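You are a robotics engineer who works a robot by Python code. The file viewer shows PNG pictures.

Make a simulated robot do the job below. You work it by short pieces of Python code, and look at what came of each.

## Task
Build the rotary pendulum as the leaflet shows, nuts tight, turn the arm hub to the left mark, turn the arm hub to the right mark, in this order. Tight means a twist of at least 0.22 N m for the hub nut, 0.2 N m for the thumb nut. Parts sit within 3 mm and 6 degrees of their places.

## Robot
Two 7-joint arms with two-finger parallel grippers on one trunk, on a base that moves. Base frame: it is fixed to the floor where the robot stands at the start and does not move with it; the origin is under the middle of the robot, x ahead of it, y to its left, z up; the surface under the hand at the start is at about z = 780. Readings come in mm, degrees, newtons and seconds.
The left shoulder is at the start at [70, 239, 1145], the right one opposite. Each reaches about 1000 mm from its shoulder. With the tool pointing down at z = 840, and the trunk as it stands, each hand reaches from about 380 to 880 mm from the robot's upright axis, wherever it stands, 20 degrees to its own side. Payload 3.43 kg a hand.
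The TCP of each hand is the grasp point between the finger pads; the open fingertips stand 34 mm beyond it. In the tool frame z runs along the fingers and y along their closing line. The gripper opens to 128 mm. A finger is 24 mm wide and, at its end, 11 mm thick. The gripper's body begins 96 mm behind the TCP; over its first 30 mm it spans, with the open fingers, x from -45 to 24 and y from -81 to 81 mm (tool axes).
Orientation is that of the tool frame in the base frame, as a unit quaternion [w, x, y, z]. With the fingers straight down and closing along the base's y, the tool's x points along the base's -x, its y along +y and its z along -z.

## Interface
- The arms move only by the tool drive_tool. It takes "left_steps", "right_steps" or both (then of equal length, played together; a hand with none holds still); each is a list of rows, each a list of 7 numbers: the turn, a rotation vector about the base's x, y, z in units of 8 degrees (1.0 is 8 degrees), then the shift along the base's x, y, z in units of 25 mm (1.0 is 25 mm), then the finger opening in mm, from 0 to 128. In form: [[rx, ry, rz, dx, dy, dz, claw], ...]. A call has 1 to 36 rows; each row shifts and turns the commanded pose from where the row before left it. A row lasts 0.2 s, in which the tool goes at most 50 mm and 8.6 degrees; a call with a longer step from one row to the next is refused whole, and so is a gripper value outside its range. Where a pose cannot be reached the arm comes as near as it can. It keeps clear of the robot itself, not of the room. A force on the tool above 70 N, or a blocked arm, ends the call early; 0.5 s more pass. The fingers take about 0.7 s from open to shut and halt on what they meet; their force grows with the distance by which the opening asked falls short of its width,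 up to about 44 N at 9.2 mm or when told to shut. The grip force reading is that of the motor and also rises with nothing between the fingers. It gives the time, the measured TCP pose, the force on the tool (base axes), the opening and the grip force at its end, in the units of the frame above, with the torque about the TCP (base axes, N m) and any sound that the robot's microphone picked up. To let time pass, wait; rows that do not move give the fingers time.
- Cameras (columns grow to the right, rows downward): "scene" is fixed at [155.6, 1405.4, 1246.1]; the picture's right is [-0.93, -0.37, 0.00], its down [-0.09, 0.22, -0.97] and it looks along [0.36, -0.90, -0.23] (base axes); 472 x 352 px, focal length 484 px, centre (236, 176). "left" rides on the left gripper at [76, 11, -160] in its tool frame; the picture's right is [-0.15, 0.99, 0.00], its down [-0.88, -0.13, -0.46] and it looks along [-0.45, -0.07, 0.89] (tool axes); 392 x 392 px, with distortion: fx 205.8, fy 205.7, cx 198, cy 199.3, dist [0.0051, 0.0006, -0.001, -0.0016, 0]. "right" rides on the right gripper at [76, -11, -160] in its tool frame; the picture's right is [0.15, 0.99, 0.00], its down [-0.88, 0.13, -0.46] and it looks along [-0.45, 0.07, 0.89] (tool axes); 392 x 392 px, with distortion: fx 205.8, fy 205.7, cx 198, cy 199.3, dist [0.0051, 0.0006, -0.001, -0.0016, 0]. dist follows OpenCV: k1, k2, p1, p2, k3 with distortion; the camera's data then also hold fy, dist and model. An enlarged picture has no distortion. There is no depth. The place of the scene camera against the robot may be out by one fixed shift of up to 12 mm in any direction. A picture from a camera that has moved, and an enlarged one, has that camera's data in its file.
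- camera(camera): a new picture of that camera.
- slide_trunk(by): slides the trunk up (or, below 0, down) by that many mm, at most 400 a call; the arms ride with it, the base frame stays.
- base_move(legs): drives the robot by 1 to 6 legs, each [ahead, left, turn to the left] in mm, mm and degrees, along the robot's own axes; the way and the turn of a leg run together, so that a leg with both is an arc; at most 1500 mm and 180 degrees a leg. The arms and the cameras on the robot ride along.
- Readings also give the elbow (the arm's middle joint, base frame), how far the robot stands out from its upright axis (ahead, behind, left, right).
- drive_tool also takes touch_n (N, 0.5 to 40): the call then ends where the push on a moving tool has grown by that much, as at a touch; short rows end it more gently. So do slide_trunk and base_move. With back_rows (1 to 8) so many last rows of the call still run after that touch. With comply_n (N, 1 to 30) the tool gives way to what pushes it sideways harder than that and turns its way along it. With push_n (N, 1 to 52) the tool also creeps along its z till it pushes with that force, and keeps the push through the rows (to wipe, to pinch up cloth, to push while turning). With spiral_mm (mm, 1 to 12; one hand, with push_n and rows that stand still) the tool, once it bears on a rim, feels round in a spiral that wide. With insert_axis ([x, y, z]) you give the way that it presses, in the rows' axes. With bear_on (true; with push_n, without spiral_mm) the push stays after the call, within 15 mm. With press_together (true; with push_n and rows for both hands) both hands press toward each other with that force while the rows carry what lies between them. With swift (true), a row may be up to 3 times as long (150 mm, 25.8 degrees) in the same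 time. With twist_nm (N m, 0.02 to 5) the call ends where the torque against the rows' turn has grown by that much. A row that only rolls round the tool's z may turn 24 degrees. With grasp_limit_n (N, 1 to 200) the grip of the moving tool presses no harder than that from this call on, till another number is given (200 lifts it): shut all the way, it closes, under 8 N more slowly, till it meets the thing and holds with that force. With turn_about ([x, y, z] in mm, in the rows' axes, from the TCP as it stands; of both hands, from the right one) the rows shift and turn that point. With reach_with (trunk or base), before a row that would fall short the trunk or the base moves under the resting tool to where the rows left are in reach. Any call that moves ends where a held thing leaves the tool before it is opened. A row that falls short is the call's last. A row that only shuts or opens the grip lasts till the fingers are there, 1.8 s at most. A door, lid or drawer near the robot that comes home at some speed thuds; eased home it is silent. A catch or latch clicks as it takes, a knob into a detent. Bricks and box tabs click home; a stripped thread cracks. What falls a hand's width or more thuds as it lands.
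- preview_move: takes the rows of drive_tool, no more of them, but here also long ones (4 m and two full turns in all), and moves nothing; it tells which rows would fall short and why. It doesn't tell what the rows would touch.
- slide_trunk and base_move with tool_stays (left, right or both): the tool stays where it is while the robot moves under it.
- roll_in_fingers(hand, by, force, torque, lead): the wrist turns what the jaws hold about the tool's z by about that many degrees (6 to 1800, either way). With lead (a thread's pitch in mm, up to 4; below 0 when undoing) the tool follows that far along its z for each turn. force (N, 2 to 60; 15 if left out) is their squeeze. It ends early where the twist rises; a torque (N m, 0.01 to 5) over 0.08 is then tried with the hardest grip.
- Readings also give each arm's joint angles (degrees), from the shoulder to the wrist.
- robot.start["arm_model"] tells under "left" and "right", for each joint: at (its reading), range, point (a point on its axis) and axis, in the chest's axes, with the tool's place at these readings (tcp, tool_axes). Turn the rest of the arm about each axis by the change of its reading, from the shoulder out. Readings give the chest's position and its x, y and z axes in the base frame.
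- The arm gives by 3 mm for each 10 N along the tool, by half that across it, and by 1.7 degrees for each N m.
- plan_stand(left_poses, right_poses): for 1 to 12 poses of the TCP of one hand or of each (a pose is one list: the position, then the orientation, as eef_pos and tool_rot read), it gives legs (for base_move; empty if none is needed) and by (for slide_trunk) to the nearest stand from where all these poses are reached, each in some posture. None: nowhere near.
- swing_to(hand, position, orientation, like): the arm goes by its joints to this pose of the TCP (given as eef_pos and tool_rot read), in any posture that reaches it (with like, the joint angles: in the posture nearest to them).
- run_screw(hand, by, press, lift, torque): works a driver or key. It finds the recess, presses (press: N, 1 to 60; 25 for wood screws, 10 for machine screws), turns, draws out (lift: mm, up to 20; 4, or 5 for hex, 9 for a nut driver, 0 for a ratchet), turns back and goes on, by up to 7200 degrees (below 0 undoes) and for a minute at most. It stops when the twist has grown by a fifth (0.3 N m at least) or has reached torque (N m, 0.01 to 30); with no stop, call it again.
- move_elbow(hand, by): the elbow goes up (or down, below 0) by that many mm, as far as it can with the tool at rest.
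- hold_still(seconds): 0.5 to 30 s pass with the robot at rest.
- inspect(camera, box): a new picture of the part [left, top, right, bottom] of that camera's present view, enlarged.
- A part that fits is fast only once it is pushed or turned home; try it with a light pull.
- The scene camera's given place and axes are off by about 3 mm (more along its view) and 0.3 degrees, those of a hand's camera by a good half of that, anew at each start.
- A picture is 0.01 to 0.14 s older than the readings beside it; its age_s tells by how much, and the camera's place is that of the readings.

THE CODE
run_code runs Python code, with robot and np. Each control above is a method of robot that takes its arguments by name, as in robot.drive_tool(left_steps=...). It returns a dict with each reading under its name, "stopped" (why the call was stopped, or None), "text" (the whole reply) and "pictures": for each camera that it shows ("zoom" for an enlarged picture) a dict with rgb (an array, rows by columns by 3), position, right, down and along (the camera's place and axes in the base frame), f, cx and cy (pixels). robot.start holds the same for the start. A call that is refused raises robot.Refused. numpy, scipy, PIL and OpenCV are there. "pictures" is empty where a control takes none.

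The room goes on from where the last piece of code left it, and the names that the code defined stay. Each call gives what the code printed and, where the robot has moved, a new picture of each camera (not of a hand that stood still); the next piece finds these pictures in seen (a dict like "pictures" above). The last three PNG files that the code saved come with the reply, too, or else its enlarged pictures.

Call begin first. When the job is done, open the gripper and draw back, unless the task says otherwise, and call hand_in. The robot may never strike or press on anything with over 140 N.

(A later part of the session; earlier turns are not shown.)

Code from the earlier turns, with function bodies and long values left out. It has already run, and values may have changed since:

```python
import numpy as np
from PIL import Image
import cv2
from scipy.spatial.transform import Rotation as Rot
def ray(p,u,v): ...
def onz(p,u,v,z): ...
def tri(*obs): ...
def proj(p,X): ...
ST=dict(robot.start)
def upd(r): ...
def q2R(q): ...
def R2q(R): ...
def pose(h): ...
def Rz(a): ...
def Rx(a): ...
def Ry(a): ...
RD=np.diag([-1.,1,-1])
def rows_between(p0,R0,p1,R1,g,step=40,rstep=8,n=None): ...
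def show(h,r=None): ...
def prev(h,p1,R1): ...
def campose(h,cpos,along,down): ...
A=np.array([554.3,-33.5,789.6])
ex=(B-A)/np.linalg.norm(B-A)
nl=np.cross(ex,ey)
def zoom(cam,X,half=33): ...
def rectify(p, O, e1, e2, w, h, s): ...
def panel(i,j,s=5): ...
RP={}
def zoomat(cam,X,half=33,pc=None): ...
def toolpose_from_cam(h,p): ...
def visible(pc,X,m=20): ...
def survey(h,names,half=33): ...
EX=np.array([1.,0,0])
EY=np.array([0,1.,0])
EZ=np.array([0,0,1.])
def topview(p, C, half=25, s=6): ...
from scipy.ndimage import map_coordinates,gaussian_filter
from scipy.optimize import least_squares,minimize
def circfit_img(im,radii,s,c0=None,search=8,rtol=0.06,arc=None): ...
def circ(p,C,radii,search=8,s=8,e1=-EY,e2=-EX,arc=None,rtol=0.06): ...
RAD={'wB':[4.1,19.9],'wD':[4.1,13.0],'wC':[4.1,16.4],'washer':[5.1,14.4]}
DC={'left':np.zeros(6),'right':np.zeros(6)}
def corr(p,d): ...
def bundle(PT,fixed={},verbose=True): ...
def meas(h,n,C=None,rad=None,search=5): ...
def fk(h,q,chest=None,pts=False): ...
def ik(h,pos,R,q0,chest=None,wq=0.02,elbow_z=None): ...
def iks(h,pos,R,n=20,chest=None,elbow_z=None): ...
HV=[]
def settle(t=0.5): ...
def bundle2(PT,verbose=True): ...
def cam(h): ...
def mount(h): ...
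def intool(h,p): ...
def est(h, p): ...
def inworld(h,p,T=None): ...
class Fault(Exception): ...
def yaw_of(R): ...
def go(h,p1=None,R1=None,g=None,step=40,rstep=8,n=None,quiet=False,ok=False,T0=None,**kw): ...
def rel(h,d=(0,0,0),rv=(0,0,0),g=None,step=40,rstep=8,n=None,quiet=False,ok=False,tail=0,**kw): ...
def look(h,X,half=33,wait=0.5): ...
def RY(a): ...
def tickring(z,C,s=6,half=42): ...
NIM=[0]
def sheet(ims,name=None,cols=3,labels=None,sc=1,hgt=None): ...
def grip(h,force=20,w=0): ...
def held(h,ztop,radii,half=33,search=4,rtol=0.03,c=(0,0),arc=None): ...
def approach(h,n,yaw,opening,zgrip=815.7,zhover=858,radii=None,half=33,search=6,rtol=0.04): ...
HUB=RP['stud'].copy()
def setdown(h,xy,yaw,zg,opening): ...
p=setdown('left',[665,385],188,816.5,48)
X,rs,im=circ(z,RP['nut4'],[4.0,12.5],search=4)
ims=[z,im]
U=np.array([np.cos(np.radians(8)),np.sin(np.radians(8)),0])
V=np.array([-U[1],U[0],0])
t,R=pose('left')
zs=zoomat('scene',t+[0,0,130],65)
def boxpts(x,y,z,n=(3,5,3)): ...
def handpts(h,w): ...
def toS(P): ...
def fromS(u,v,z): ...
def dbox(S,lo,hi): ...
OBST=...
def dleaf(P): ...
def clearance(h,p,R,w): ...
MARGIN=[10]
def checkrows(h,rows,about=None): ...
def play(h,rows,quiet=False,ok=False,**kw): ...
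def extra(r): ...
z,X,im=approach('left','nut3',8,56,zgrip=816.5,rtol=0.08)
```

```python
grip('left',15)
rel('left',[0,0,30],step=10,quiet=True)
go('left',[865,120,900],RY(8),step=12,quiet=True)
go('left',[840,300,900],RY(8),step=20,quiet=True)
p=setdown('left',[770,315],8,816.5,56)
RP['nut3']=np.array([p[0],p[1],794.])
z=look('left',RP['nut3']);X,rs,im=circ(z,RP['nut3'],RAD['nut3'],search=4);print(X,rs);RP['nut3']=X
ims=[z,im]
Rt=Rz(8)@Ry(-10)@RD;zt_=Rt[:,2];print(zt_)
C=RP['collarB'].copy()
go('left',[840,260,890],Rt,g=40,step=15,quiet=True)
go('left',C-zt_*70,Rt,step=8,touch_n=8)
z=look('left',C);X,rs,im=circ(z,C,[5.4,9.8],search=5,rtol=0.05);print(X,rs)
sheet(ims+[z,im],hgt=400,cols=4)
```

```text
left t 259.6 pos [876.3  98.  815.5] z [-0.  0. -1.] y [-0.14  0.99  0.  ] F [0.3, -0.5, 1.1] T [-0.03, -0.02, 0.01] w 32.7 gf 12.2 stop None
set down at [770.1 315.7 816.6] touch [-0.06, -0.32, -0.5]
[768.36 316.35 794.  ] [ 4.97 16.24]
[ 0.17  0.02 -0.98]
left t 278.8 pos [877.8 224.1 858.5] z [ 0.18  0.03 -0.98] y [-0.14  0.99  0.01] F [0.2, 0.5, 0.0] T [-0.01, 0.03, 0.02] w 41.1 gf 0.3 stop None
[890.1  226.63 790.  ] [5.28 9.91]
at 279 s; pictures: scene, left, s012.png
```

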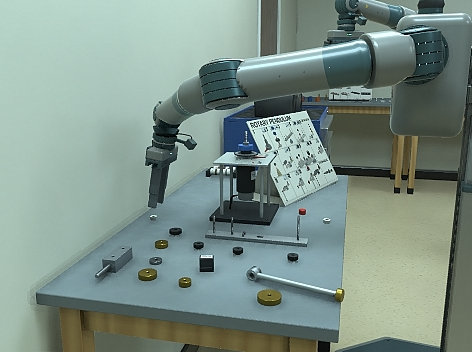

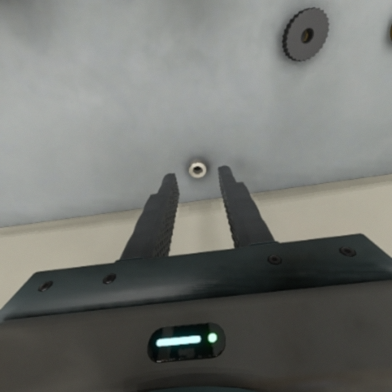

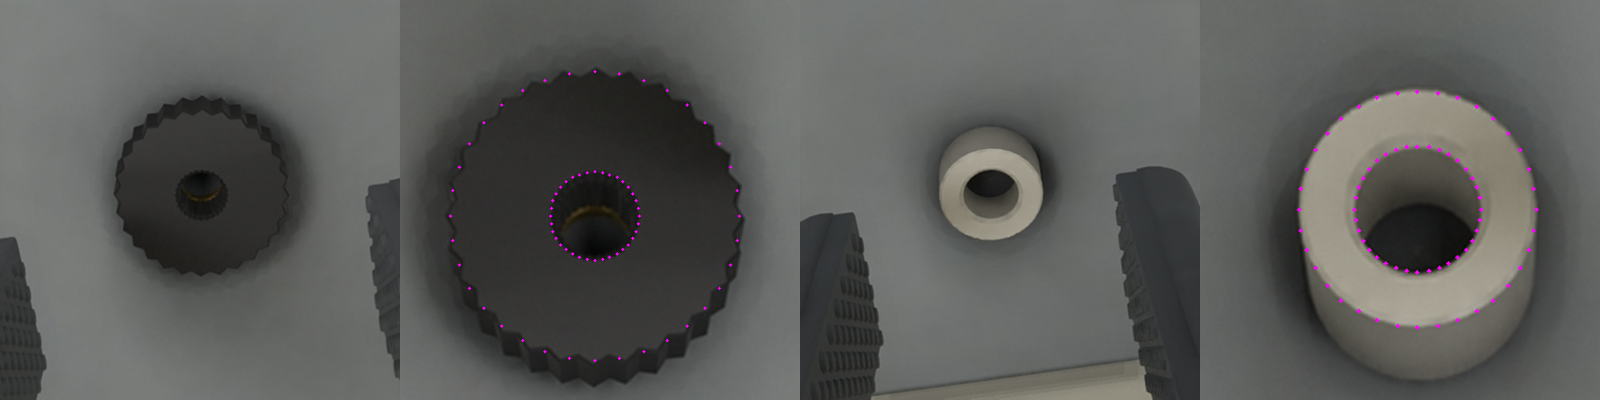

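```python
Tg=np.array([X[0],X[1],783.4])-34*zt_
go('left',Tg-zt_*15,Rt,T0=z['T'],step=6,quiet=True)
z=look('left',C);X,rs,im=circ(z,X,[5.3,9.9],search=3,rtol=0.05);print(X,rs)
Tg=np.array([X[0],X[1],783.4])-34*zt_
go('left',Tg,Rt,T0=z['T'],step=3,touch_n=4)
grip('left',12)
rel('left',[-5,0,30],step=8,quiet=True)
z1=look('left',pose('left')[0]+zt_*28)
go('left',[840,250,920],Rt,step=15,quiet=True)
go('left',[640,440,920],Rt,step=30,quiet=True)
go('left',[490,428,880],Rt,step=25,quiet=True)
go('left',[490,428,Tg[2]+7],Rt,step=10,quiet=True)
r=rel('left',[0,0,-11],step=1.0,touch_n=3,ok=True);settle()
rel('left',g=42,tail=1,quiet=True);p=pose('left')[0]+34*zt_
rel('left',[0,0,20],step=7,quiet=True);rel('left',[0,0,40],step=15,quiet=True)
RP['collarB']=np.array([p[0],p[1],790.]);RAD['collarB']=RAD['collarA']=[5.3,9.9]
z=look('left',RP['collarB']);X,rs,im=circ(z,RP['collarB'],RAD['collarB'],search=4);print(X,rs);RP['collarB']=X
sheet([z1,z],hgt=400)
```

```text
[890.86 227.56 790.  ] [ 5.34 10.  ]
left t 283.4 pos [884.5 227.  816.7] z [ 0.18  0.02 -0.98] y [-0.14  0.99 -0.01] F [0.3, -0.9, -0.3] T [0.05, 0.02, -0.02] w 39.8 gf 0.1 stop None
left t 285.4 pos [886.5 228.1 817.5] z [ 0.17  0.02 -0.98] y [-0.14  0.99 -0.  ] F [0.5, -0.1, 0.0] T [0.05, -0.02, -0.01] w 18.6 gf 11.3 stop None
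left t 297.8 pos [489.4 427.9 816.9] z [ 0.17  0.02 -0.98] y [-0.14  0.99 -0.  ] F [-0.2, -0.1, -1.0] T [-0.02, -0.04, -0.01] w 18.5 gf 11.3 stop stopped in row 9 (left hand): the force on the tool changed by as much as was asked; the commanded pose now lies on the row's line, as far along as the tool got
[496.13 430.54 790.  ] [5.3  9.98]
at 302 s; pictures: scene, left, s013.png
```

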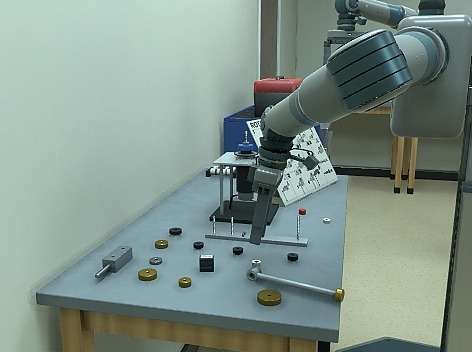

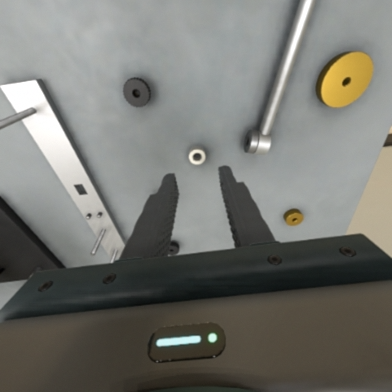

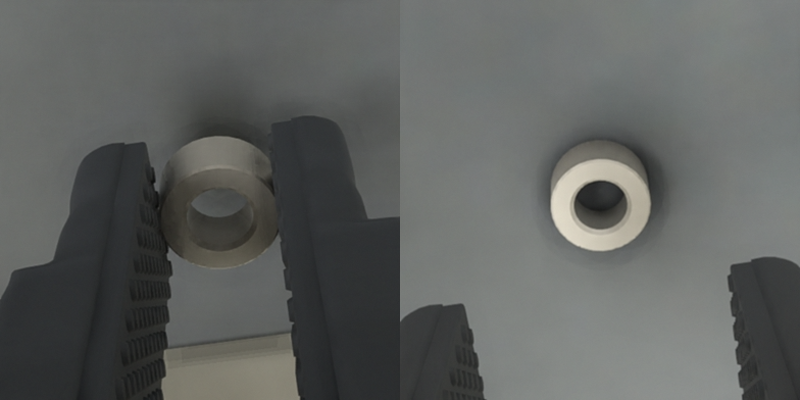

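```python
go('left',[500,400,950],RY(8),step=20,g=60,quiet=True)
AV=[]
for pos,yaw in(([600,275,950],8),([560,285,950],98),([520,270,950],188)):
    go('left',pos,RY(yaw),step=20,quiet=True)
    z=look('left',[550,272,788],100);AV.append(z)
ims=[rectify(z,np.array([550,272,788.])-150*U+50*V,U,-V,300,100,5) for z in AV]
sheet(ims,cols=1)
```

```text
at 314 s; pictures: scene, left, s014.png
```

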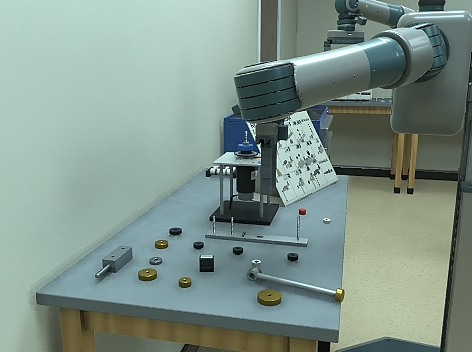

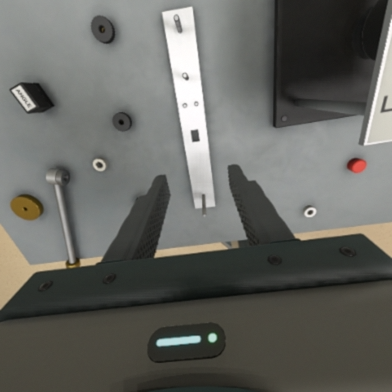

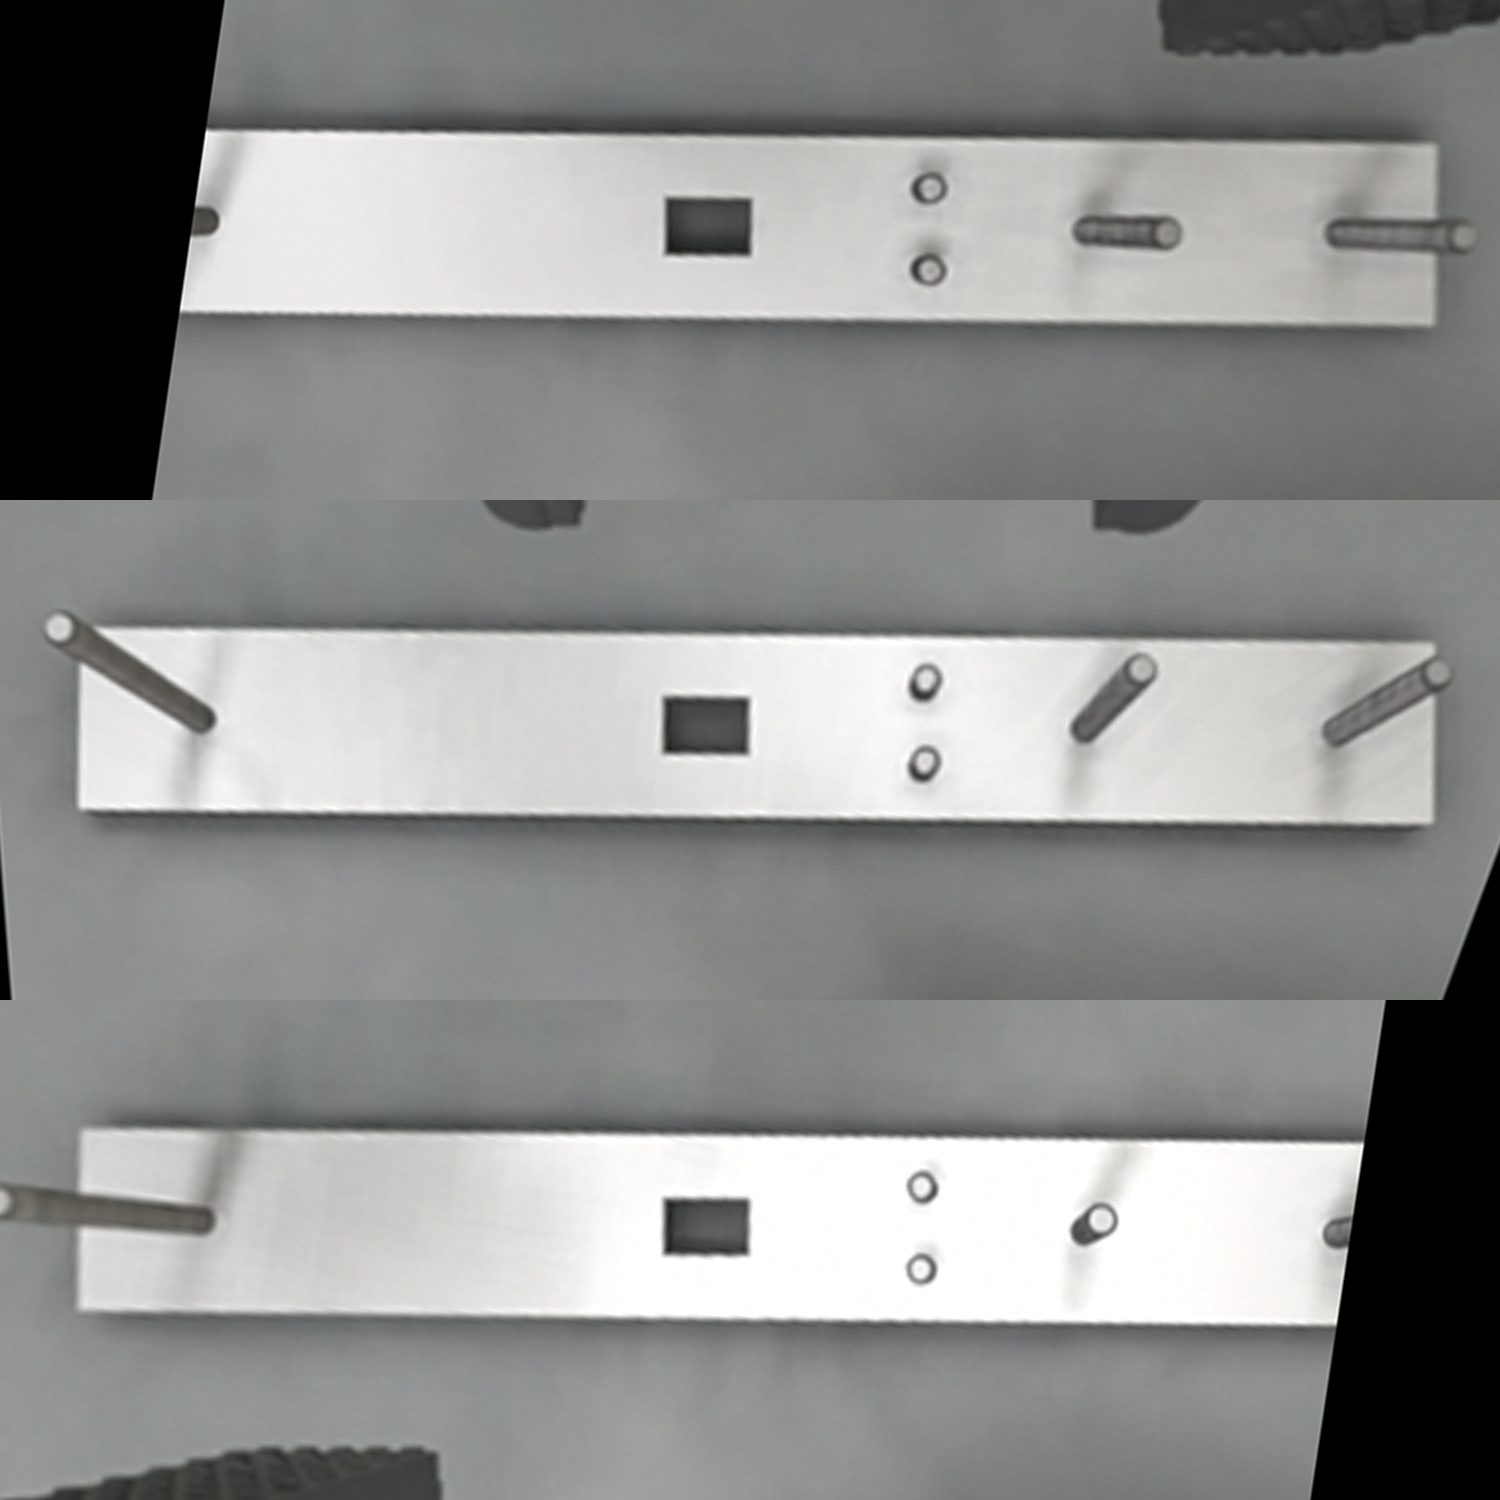

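```python
O_=np.array([550,272,788.])-150*U+50*V
def rp(i,px,py): return (AV[i],*proj(AV[i],O_+px/5*U-(py-500*i)/5*V))
for nm,obs in {'wstud':[(1,59,627),(2,3,1200)],'s1':[(0,1167,233),(1,1141,668),(2,1101,1220)],'s2':[(0,1463,236),(1,1437,673)],'pegL':[(0,930,187),(1,927,680),(2,922,1186)]}.items():
    print(nm,tri(*[rp(*o) for o in obs]))
Q=O_+707/5*U-226/5*V;print(Q)
def rectfit(p,C,e1,e2,w,h,search=3,s=10,rot=True,trim=0.7,tol=0.6):
    # fits a w x h rectangle (w along e1) to edges; returns centre, angle (deg, from e1 to e2), w, h
    hw=w/2+search+2;hh=h/2+search+2
    O=np.array(C,float)-hw*e1-hh*e2;im=rectify(p,O,e1,e2,2*hw,2*hh,s)
    f=np.sqrt(im.astype(float).mean(-1)+4);gx=gaussian_filter(f,1.5,order=(0,1));gy=gaussian_filter(f,1.5,order=(1,0))
    tt=np.linspace(-trim,trim,40)
    def pts(v):
        c,sn=np.cos(np.radians(v[2])),np.sin(np.radians(v[2]));out=[]
        for a,b,G in((np.full(40,v[3]/2),tt*v[4]/2,gx),(np.full(40,-v[3]/2),tt*v[4]/2,gx),(tt*v[3]/2,np.full(40,v[4]/2),gy),(tt*v[3]/2,np.full(40,-v[4]/2),gy)):
            out.append(((hw+v[0]+c*a-sn*b)*s,(hh+v[1]+sn*a+c*b)*s,G))
        return out
    def obj(v): return -sum(np.sqrt(np.abs(map_coordinates(G,[y,x],order=1))).mean() for x,y,G in pts(v))+10*(max(0,abs(v[3]-w)-tol)+max(0,abs(v[4]-h)-tol))
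    g=np.arange(-search,search+.01,0.25)
    best=min(((obj([a,b,0,w,h]),a,b) for a in g for b in g))
    x0=np.array([best[1],best[2],0,w,h],float)
    v=minimize(obj,x0,method='Nelder-Mead',options=dict(initial_simplex=np.vstack([x0,x0+np.diag([.2,.2,.7,.2,.2])]),xatol=0.005,fatol=1e-6)).x
    im=im.copy()
    for x,y,G in pts(v):
        for a,b in zip(x[::4],y[::4]):cv2.circle(im,(int(round(a)),int(round(b))),1,(255,0,255),-1)
    return np.array(C,float)+v[0]*e1+v[1]*e2,v[2],v[3:],im
def dirz(a): return np.array([np.cos(np.radians(a)),np.sin(np.radians(a)),0])
go('left',[Q[0],Q[1],890],RY(187.4),g=58,step=15,quiet=True)
go('left',[Q[0],Q[1],840],RY(187.4),step=6,touch_n=6,quiet=True)
z=look('left',Q,40)
X,a,wh,im=rectfit(z,Q,dirz(7.4),dirz(97.4),17,11);print(X,a,wh,z['T'][0],yaw_of(z['T'][1]))
go('left',[X[0],X[1],815.2],RY(187.4),T0=z['T'],step=3,touch_n=4)
z=look('left',Q,40)
X,a,wh,im=rectfit(z,Q,dirz(7.4),dirz(97.4),17,11);print(X,a,wh,z['T'][0],yaw_of(z['T'][1]))
sheet([z,im],hgt=450)
```

```text
wstud (array([440.69, 263.04, 853.62]), [0.31, 0.31])
s1 (array([615.26, 285.09, 837.73]), [0.07, 0.23, 0.23])
s2 (array([665.09, 291.58, 837.08]), [0.15, 0.15])
pegL (array([582.62, 289.11, 794.66]), [0.08, 0.02, 0.06])
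[540.82 275.56 788.  ]
[539.62 275.1  788.  ] -0.16577938640058876 [17.3  11.03] [539.81 276.59 838.75] -172.64557643999248
left t 320.6 pos [540.6 275.4 815.6] z [ 0.  0. -1.] y [ 0.13 -0.99 -0.  ] F [0.2, 0.3, 0.0] T [-0.01, -0.02, 0.02] w 58.6 gf 0.1 stop None
[540.54 274.71 788.  ] -4.5922701025195926e-05 [17.37 11.  ] [541.22 274.22 815.84] -172.64298082678928
at 321 s; pictures: scene, left, s015.png
```

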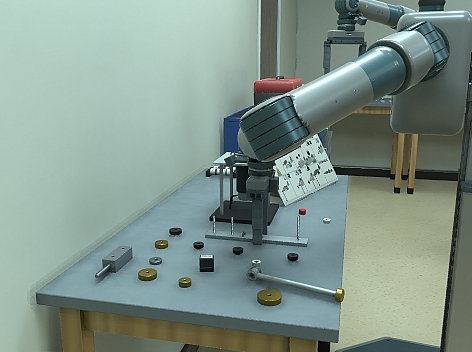

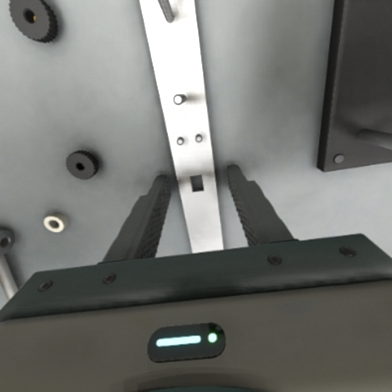

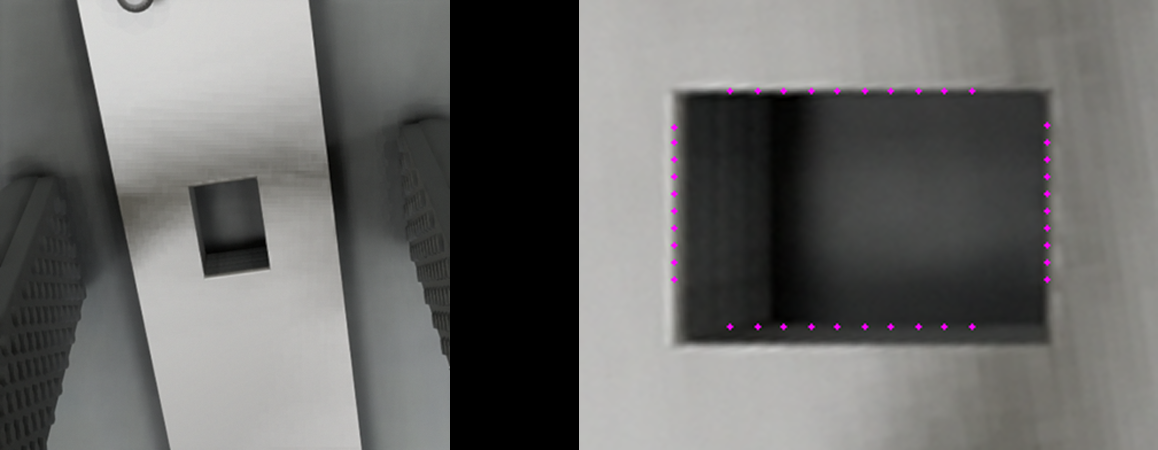

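```python
rel('left',[-0.3,0.6,-0.3],quiet=True);settle();pc=cam('left');zt=est('left',pc)[0][2]-788;print(zt)
grip('left',44)
rel('left',[0,0,25],step=5,tail=2);print(ST['left_mean force'])
def heldrect(h,zt,w,hh,half=33):
    pc=cam(h);t,R=pose(h);z=zoomat(h,t+R@np.array([0,0,zt]),half,pc);q=intool(h,z)
    return rectfit(q,[0,0,zt],EX,EY,w,hh,tol=0.3)+(q,)
Hd,a,wh,im,q=heldrect('left',zt,17.5,11.7);print(Hd,a,wh)
# tilt of the bar in the hand from the stud tops
pc=cam('left');t,R=pose('left');ims=[im]
for nm,Xl in(('s1',[75,0,zt-49.5]),('peg',[43,8,zt-6.5]),('peg',[43,-8,zt-6.5])):
    zq=intool('left',zoomat('left',t+R@np.array(Xl),33,pc));X_,rs,im=circ(zq,Xl,[2.1],search=3,s=14,e1=-EY,e2=EX,rtol=0.15);print(nm,X_,rs);ims.append(im)
zs=zoomat('scene',t-[0,0,20],50)
sheet(ims,hgt=300,cols=4);sheet([zs],sc=2)
```

```text
26.123454855329555
left t 323.1 pos [539.1 275.9 814.6] z [-0. -0. -1.] y [ 0.13 -0.99  0.  ] F [-0.1, 0.2, -0.5] T [0.06, 0.31, -0.07] w 35.4 gf 44.0 stop None
left t 324.5 pos [538.7 276.  839.2] z [ 0.   -0.01 -1.  ] y [ 0.13 -0.99  0.01] F [0.1, 0.4, -3.6] T [-0.01, 0.02, -0.02] w 35.4 gf 44.1 stop None
[-0.08, 0.07, -3.28]
[ 0.3   0.25 26.12] -1.1916262506905016e-05 [17.3 11.8]
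s1 [ 75.76   0.27 -23.38] [2.]
peg [42.72  8.41 19.62] [2.25]
peg [42.76 -7.87 19.62] [2.23]
at 325 s; pictures: scene, left, s016.png, s017.png
```

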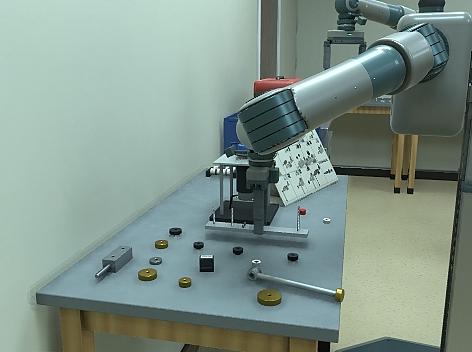

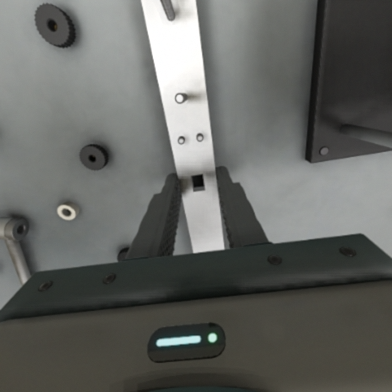

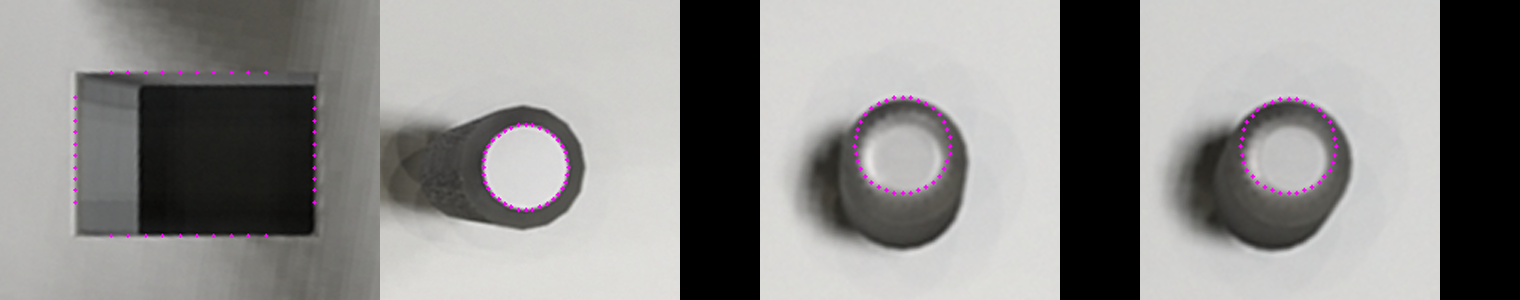

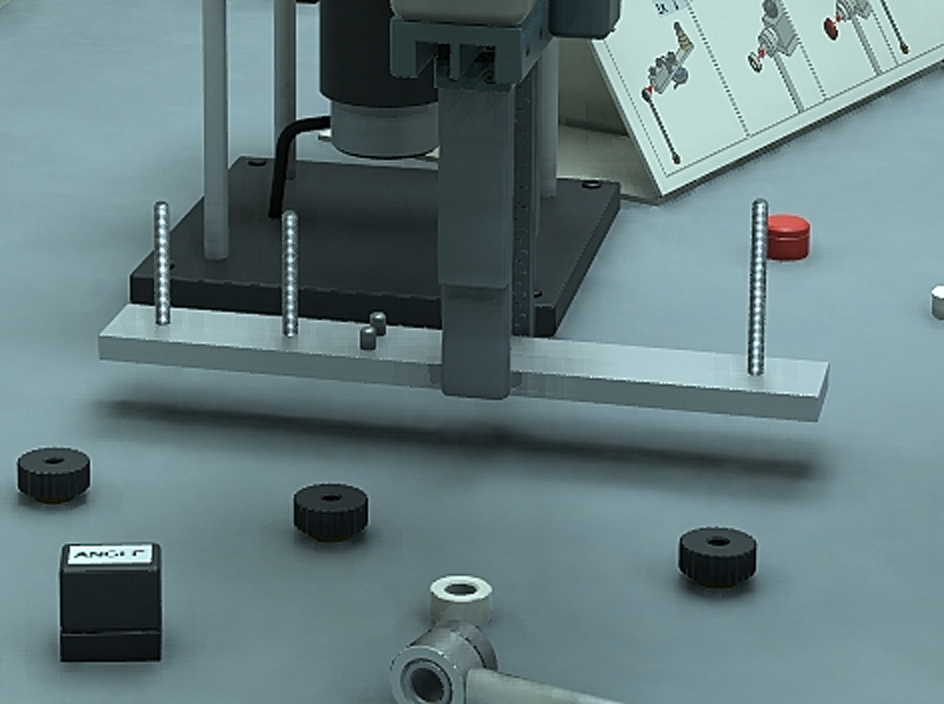

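```python
zt=24.3
Hd,a,wh,im,q=heldrect('left',zt,17.3,11.6);print(Hd,a,wh)
go('left',[580,320,900],RY(187.4),step=12,quiet=True)
go('left',[620,330,1100],RY(187.4),step=20,quiet=True)
go('left',[620,330,1100],RY(98),rstep=5,quiet=True)
go('left',[620,330,1100],RY(8),rstep=5,quiet=True)
go('left',fromS(0,55,1090),RY(8),step=15)
z=look('left',HUB-[0,0,20],33)
X,rs,im=circ(z,HUB,[2.97],search=3,s=12);print('stud',X,rs)
ims=[z,im]
for zz in(1004,1006,1008):
    X2,a,wh,im=rectfit(z,[X[0],X[1],zz],U,V,16,10,search=2,tol=1);print(X2,a,wh)
    ims.append(im)
zp=look('left',fromS(-45,0,962),40,0)
ims.append(rectify(zp,fromS(-80,15,962),U,-V,80,30,6))
sheet(ims,hgt=350)
```

```text
[ 1.08  0.35 24.3 ] -1.3968670976796604e-05 [17.07 11.7 ]
left t 341.2 pos [ 643.4  136.5 1088.9] z [ 0.  0. -1.] y [-0.13  0.99 -0.  ] F [0.7, -0.3, -3.5] T [0.01, -0.01, 0.0] w 35.4 gf 43.3 stop None
stud [ 651.65   83.52 1038.96] [2.96]
[ 653.1    83.32 1004.  ] 2.496811476314032 [16.33  9.94]
[ 652.37   83.76 1006.  ] 2.0439525305560036 [16.16  9.91]
[ 651.65   84.2  1008.  ] 1.972345472308914 [16.03  9.84]
at 342 s; pictures: scene, left
```

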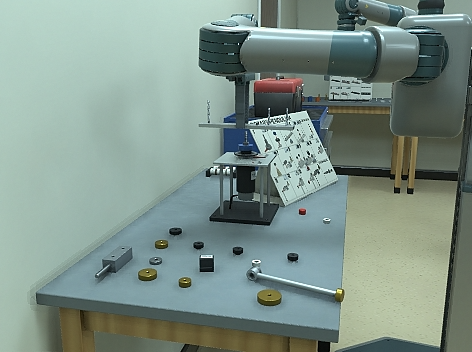

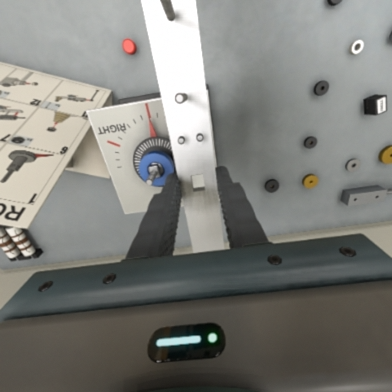

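```python
def sheet(ims,name=None,cols=3,labels=None,sc=1,hgt=None):
    NIM[0]+=1
    ims=[np.array(i['rgb'] if isinstance(i,dict) else i) for i in ims]
    if hgt: ims=[cv2.resize(i,None,fx=hgt/i.shape[0],fy=hgt/i.shape[0],interpolation=cv2.INTER_CUBIC) for i in ims]
    if sc!=1: ims=[cv2.resize(i,None,fx=sc,fy=sc,interpolation=cv2.INTER_CUBIC) for i in ims]
    rows=[]
    for k in range(0,len(ims),cols):
        rr=[i.copy() for i in ims[k:k+cols]];hh=max(i.shape[0] for i in rr)
        if labels:
            for i,l in zip(rr,labels[k:k+cols]):cv2.putText(i,str(l),(4,16),cv2.FONT_HERSHEY_SIMPLEX,0.55,(255,0,255),1)
        rows.append(np.hstack([np.pad(i,((0,hh-i.shape[0]),(0,2),(0,0))) for i in rr]))
    W=max(r_.shape[1] for r_ in rows);out=np.vstack([np.pad(r_,((0,2),(0,W-r_.shape[1]),(0,0))) for r_ in rows])
    f=min(1,1800/max(out.shape))
    if f<1: out=cv2.resize(out,None,fx=f,fy=f,interpolation=cv2.INTER_AREA)
    Image.fromarray(out).save('s%03d.png'%NIM[0])
sheet(ims,hgt=350)
for pc_,z1_,z2_ in HV:
    q=corr(z1_,DC['left']);X,rs,im=circ(q,HUB,[2.97],search=3,s=12)
    X2,a,wh,im=rectfit(q,[X[0],X[1],1007],U,V,16,10,search=1.5,tol=1);print(X2-X,a,wh)
d_=RP['mL']-RP['mR'];print('marks axis',np.degrees(np.arctan2(d_[1],d_[0]))-90)
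```

```text
[  0.21   0.64 -31.96] 0.42073689817931026 [15.96 10.36]
[ -1.09  -0.15 -31.96] 0.00041032997560058303 [16.2 10.2]
[  1.02  -0.07 -31.96] 0.18754364228877526 [15.98  9.79]
[ -0.71  -0.5  -31.96] 1.2024063404807357e-05 [15.54 10.2 ]
[  1.02   0.24 -31.96] -0.17819604027096833 [16.11 10.22]
marks axis 8.095964455375153
at 342 s; pictures: s019.png
```

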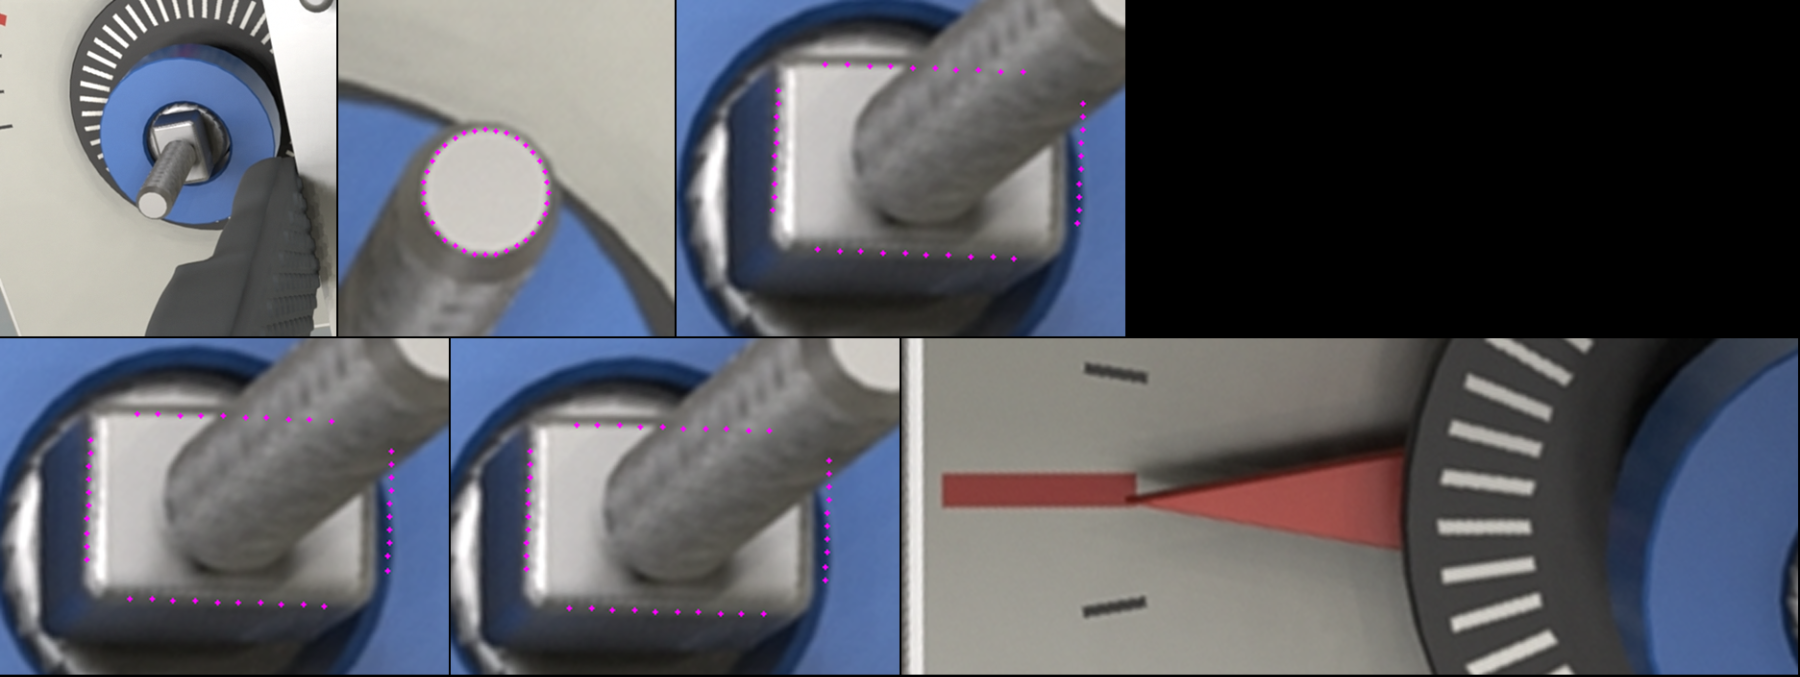

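```python
def target_tcp(X,Hd,R): 
    p=np.array(X)-R@Hd;return p
z=look('left',HUB-[0,0,20],33);X,rs,im=circ(z,HUB,[2.97],search=3,s=12);t,R=z['T']
p=target_tcp(X,Hd,RY(8.1));print(X,t,yaw_of(R),R[:,2])
go('left',[p[0],p[1],1082],RY(8.1),T0=z['T'],step=8,quiet=True);settle()
rel('left',[0,0,-19],step=2,touch_n=3)
z=look('left',HUB,33);X,rs,im=circ(z,HUB,[2.97],search=3,s=12);t,R=z['T']
Hd2,a,wh,im2,q=heldrect('left',zt,17.1,11.7)
print(X,rs,t,yaw_of(R),R[:,2].round(3).tolist(),'offset',X-(t+R@Hd),Hd2)
sheet([z,im,im2],hgt=400)
```

```text
[ 651.61   83.56 1038.96] [ 643.71  136.75 1088.94] 7.717799203344474 [ 0.  0. -1.]
left t 347.3 pos [ 652.7   84.1 1063.3] z [-0.  0. -1.] y [-0.14  0.99  0.  ] F [0.6, -0.2, -2.9] T [-0.02, -0.03, 0.0] w 35.4 gf 44.2 stop None
[ 652.04   82.71 1038.96] [2.98] [ 653.51   83.01 1063.25] 8.176900691116561 [-0.004, 0.003, -1.0] offset [-0.25 -0.56  0.  ] [ 1.3   0.35 24.3 ]
at 348 s; pictures: scene, left, s020.png
```

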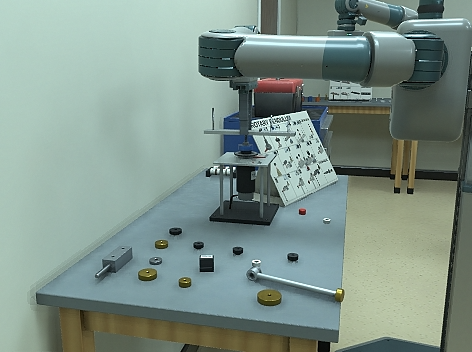

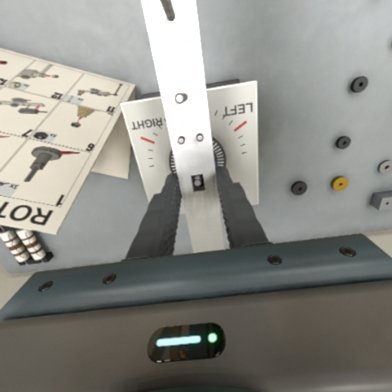

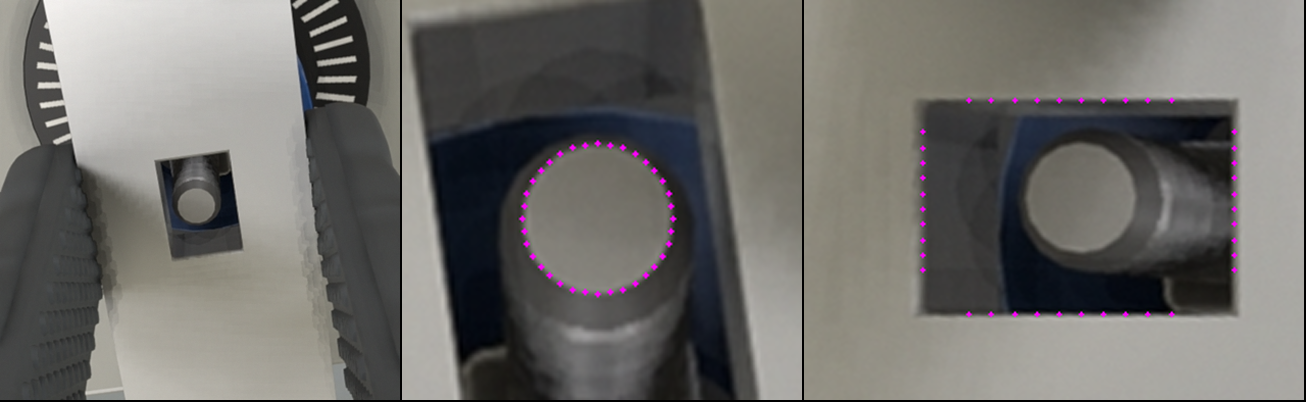

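```python
Hd=np.array([1.2,0.35,24.3])
dd=X-(t+R@Hd);rel('left',[dd[0],dd[1],-20],step=3,touch_n=4,quiet=True)
z=look('left',HUB,33);X,rs,im=circ(z,HUB,[2.97],search=3,s=12);t,R=z['T'];dd=X-(t+R@Hd);print(X,rs,t,dd)
rel('left',[dd[0]*0.7,dd[1],-1],quiet=True)
r=rel('left',[0,0,-15],step=1,touch_n=7,ok=True)
z=look('left',HUB-[0,0,25],33);print(z['T'][0],ST['left_mean force'],ST['left_torque'])
zs=zoomat('scene',[652,82,1000],36)
sheet([z,zs],hgt=600)
```

```text
[ 651.96   83.17 1038.96] [2.94] [ 653.49   83.71 1042.67] [-0.2  -0.76 20.59]
left t 354.1 pos [ 652.6   81.6 1031.5] z [-0.  0. -1.] y [-0.14  0.99  0.  ] F [0.5, 0.9, -3.0] T [0.03, -0.05, -0.03] w 35.4 gf 44.2 stop stopped in row 15 (left hand): the force on the tool changed by as much as was asked; the commanded pose now lies on the row's line, as far along as the tool got
[ 653.03   81.98 1031.49] [0.11, 1.93, -2.95] [0.07, -0.07, 0.02]
at 355 s; pictures: scene, left, s021.png
```

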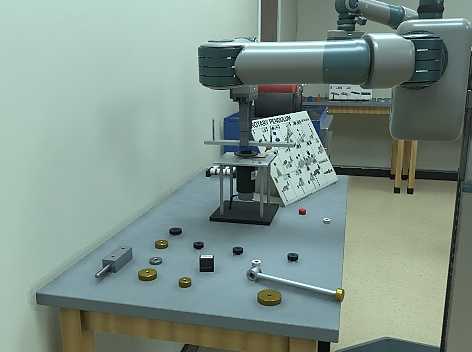

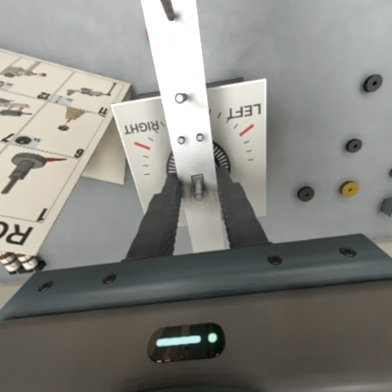

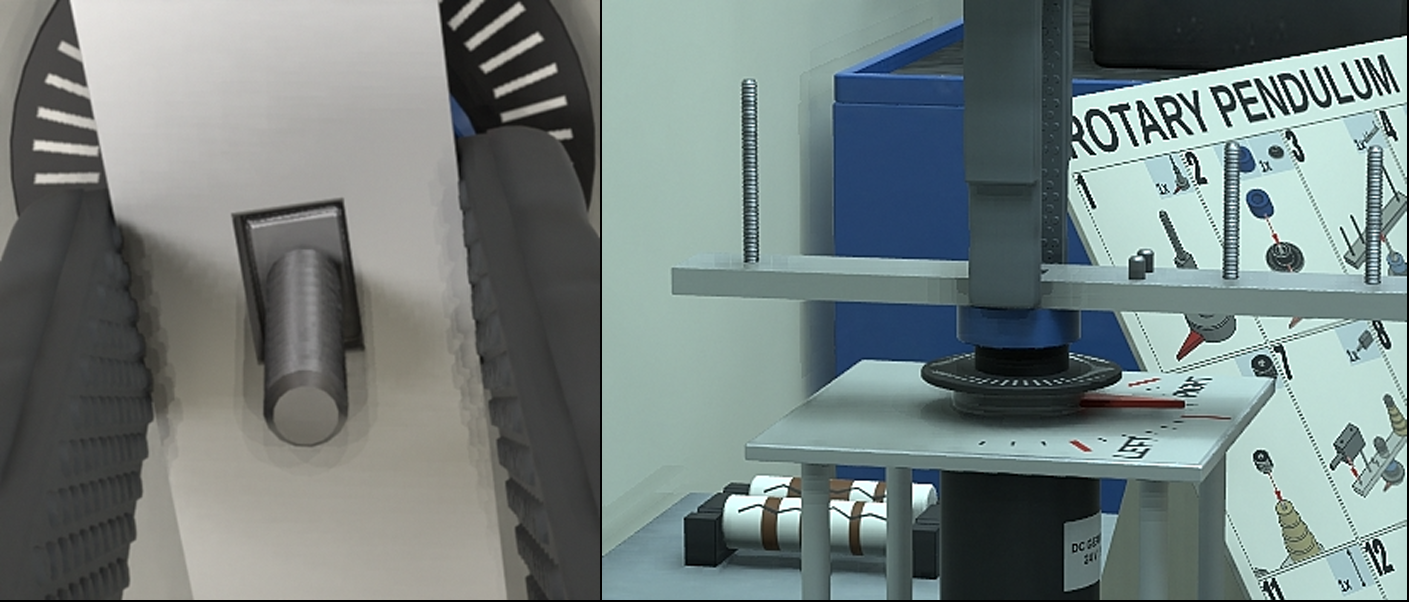

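```python
rel('left',[0,0.4,-1.2],step=0.6,tail=3);print(ST['left_mean force'])
rel('left',g=56,tail=2,quiet=True)
rel('left',[0,0,20],step=5,quiet=True);rel('left',[0,0,75],step=20,quiet=True)
OBST['bar']=((-146,-18,996),(126,18,1007));OBST['wstud']=((96,-4,1000),(104,4,1072));OBST['studs']=((-130,-4,1000),(-72,4,1056))
z0=look('left',HUB-[0,0,33],90)
go('left',[700,400,1120],RY(8),g=52,quiet=True)
go('left',[721,500,900],RY(8),step=25,quiet=True)
RP['washer'][2]=788
z,X,im=approach('left','washer',8,50,zgrip=815.3)
sheet([z0,z,im],hgt=450)
```

```text
left t 355.9 pos [ 652.6   81.6 1031.5] z [-0.  0. -1.] y [-0.14  0.99  0.  ] F [0.4, 2.1, -0.7] T [0.03, -0.1, 0.01] w 35.4 gf 43.6 stop None
[0.18, 1.77, -0.7]
washer hover [720.9  500.19 788.  ] [ 5.22 14.61] [719.27 500.02 858.6 ]
washer near [722.08 500.86 788.  ] [ 5.23 14.71] [722.48 500.49 833.66]
washer down [720.6  500.53 788.  ] [ 5.22 14.65] [720.72 500.98 815.06] in tool [ 0.1  -0.34 27.06]
at 371 s; pictures: scene, left, s022.png
```

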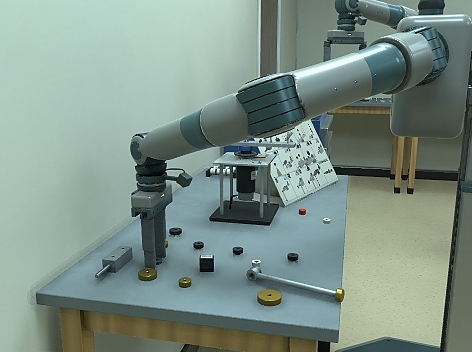

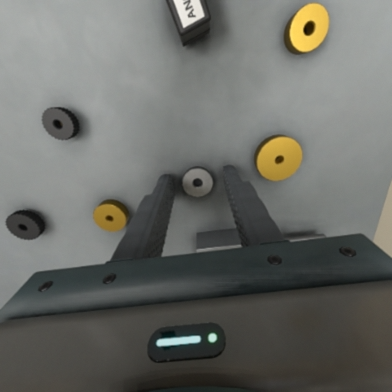

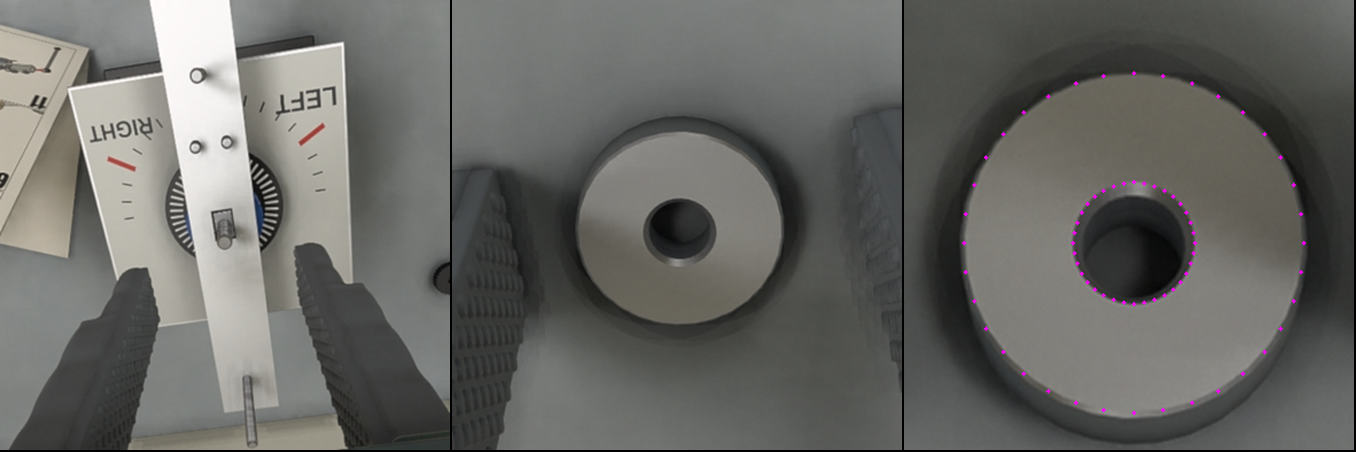

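```python
RAD['washer']=[5.22,14.65]
def pickup(h,n,z,force=20,rtol=0.03,lift=30):
    zt=z['T'][0][2]-RP[n][2]
    settle();zt=(zt+est(h,cam(h))[0][2]-RP[n][2])/2
    rel(h,g=0,grasp_limit_n=force,tail=1,quiet=True)
    rel(h,[0,0,lift],step=8,tail=2,quiet=True)
    Hd,rs,im,q=held(h,zt,RAD[n],rtol=rtol);print(n,'held',Hd,rs,'w',ST[h+'_gripper_width'],'F',ST[h+'_mean force'])
    return Hd,im
def studlook(h,S,r,search=3):
    z=look(h,S,33);X,rs,im=circ(z,S,[r],search=search,s=14,rtol=0.08);return z,X,rs,im
def align_over(h,S,r,Hd,thick,yaw,side=32,gap=4,search=4):
    # S stud top; hover with the stud in view, then move over it
    R=RY(yaw);zc=S[2]+Hd[2]+thick+gap
    p=np.array([S[0],S[1],zc])-R@np.array([Hd[0]+side,Hd[1],0])
    go(h,[p[0],p[1],max(pose(h)[0][2],zc)],R,step=25,quiet=True)
    go(h,p,R,step=6,touch_n=5,quiet=True)
    z,X,rs,im=studlook(h,S,r,search);t,Rm=z['T'];print('stud',X,rs,'tcp',t,'tilt',Rm[:2,2].round(3).tolist())
    dd=X-(t+Rm@Hd);dd[2]=zc-t[2]
    rel(h,dd,step=6,quiet=True,touch_n=5)
    return z,X,im
Hd,im0=pickup('left','washer',z)
go('left',[700,450,1000],RY(8),step=25,quiet=True)
go('left',[660,300,1125],RY(8),step=25,quiet=True)
z1,X,im1=align_over('left',HUB,2.97,Hd,8,8,side=30)
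r=rel('left',[0,0,-12],step=1,touch_n=3,ok=True)
z,X,rs,im=studlook('left',HUB,2.97,2);t,R=z['T'];print(X,rs,t,X-(t+R@Hd),ST['left_mean force'])
sheet([im0,z1,im1,z],hgt=400,cols=4)
```

```text
washer held [ 0.15  0.28 27.06] [ 5.25 14.58] w 28.7 F [0.02, 0.22, -0.14]
stud [ 651.93   83.03 1038.96] [2.96] tcp [ 683.09   88.36 1077.22] tilt [-0.002, 0.002]
left t 389.2 pos [ 652.1   81.2 1065.5] z [-0. -0. -1.] y [-0.13  0.99  0.  ] F [1.2, -0.3, -0.4] T [-0.07, -0.05, -0.02] w 28.7 gf 17.1 stop None
[ 651.11   82.16 1038.96] [2.97] [ 651.66   82.01 1065.42] [-0.35 -0.11  0.6 ] [1.89, -1.3, -0.11]
at 390 s; pictures: scene, left, s023.png
```

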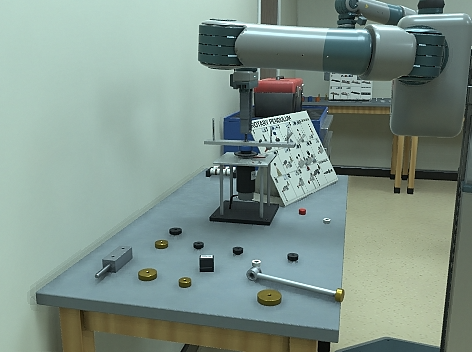

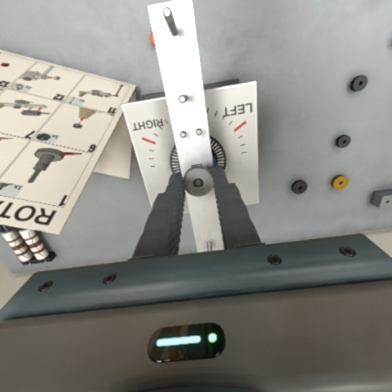

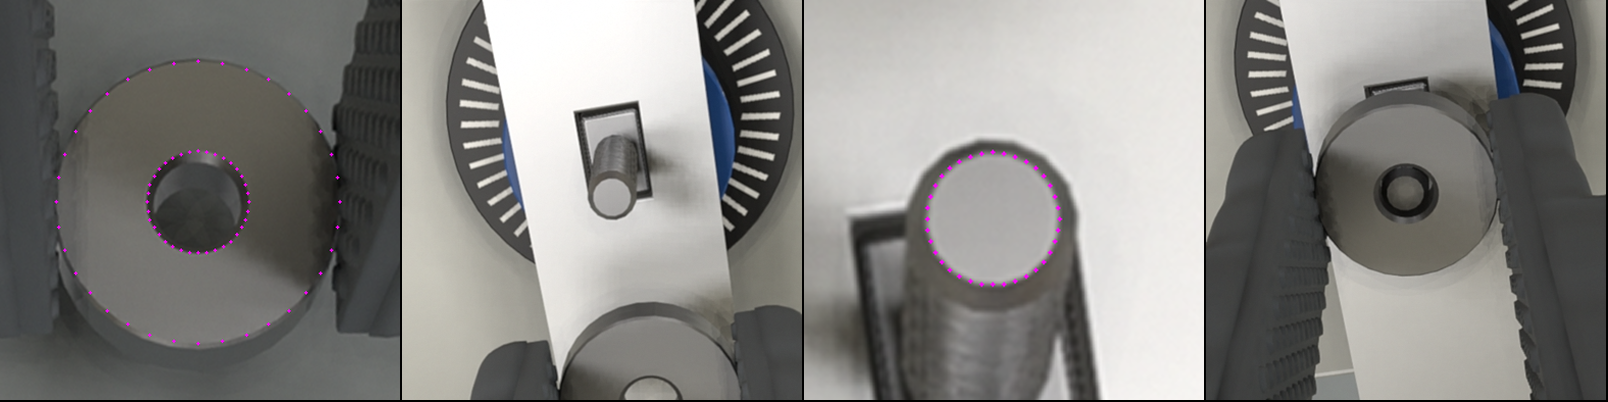

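```python
def relax(h,gain=0.15):
    f=np.array(ST[h+'_mean force']);d=f*gain;d[2]=0;return d
r=rel('left',relax('left')+[0,0,-18],step=2.5,touch_n=6,ok=True,tail=0);settle();print(ST['left_mean force'])
r=rel('left',relax('left')+[0,0,-10],step=1,touch_n=5,ok=True);settle();print(ST['left_mean force'],est('left',cam('left'))[0])
if r['stopped'] and pose('left')[0][2]<1044:
    rel('left',g=48,tail=1,quiet=True)
    rel('left',[0,0,20],step=5,quiet=True);rel('left',[0,0,65],step=20,quiet=True)
z=look('left',HUB-[0,0,25],33);zs=zoomat('scene',[652,82,1010],36)
sheet([z,zs],hgt=500)
```

```text
left t 391.9 pos [ 652.    81.9 1050.3] z [ 0. -0. -1.] y [-0.13  0.99 -0.  ] F [2.2, -0.4, -0.4] T [-0.04, -0.07, 0.02] w 28.7 gf 16.7 stop None
[2.44, -0.94, 0.49]
left t 394.8 pos [ 651.9   82.7 1041.7] z [ 0. -0. -1.] y [-0.13  0.99 -0.  ] F [1.5, -0.5, 3.3] T [-0.05, -0.02, -0.01] w 28.7 gf 16.8 stop None
[1.72, -0.92, 4.77] [ 651.92   82.62 1040.75]
at 396 s; pictures: scene, left, s024.png
```

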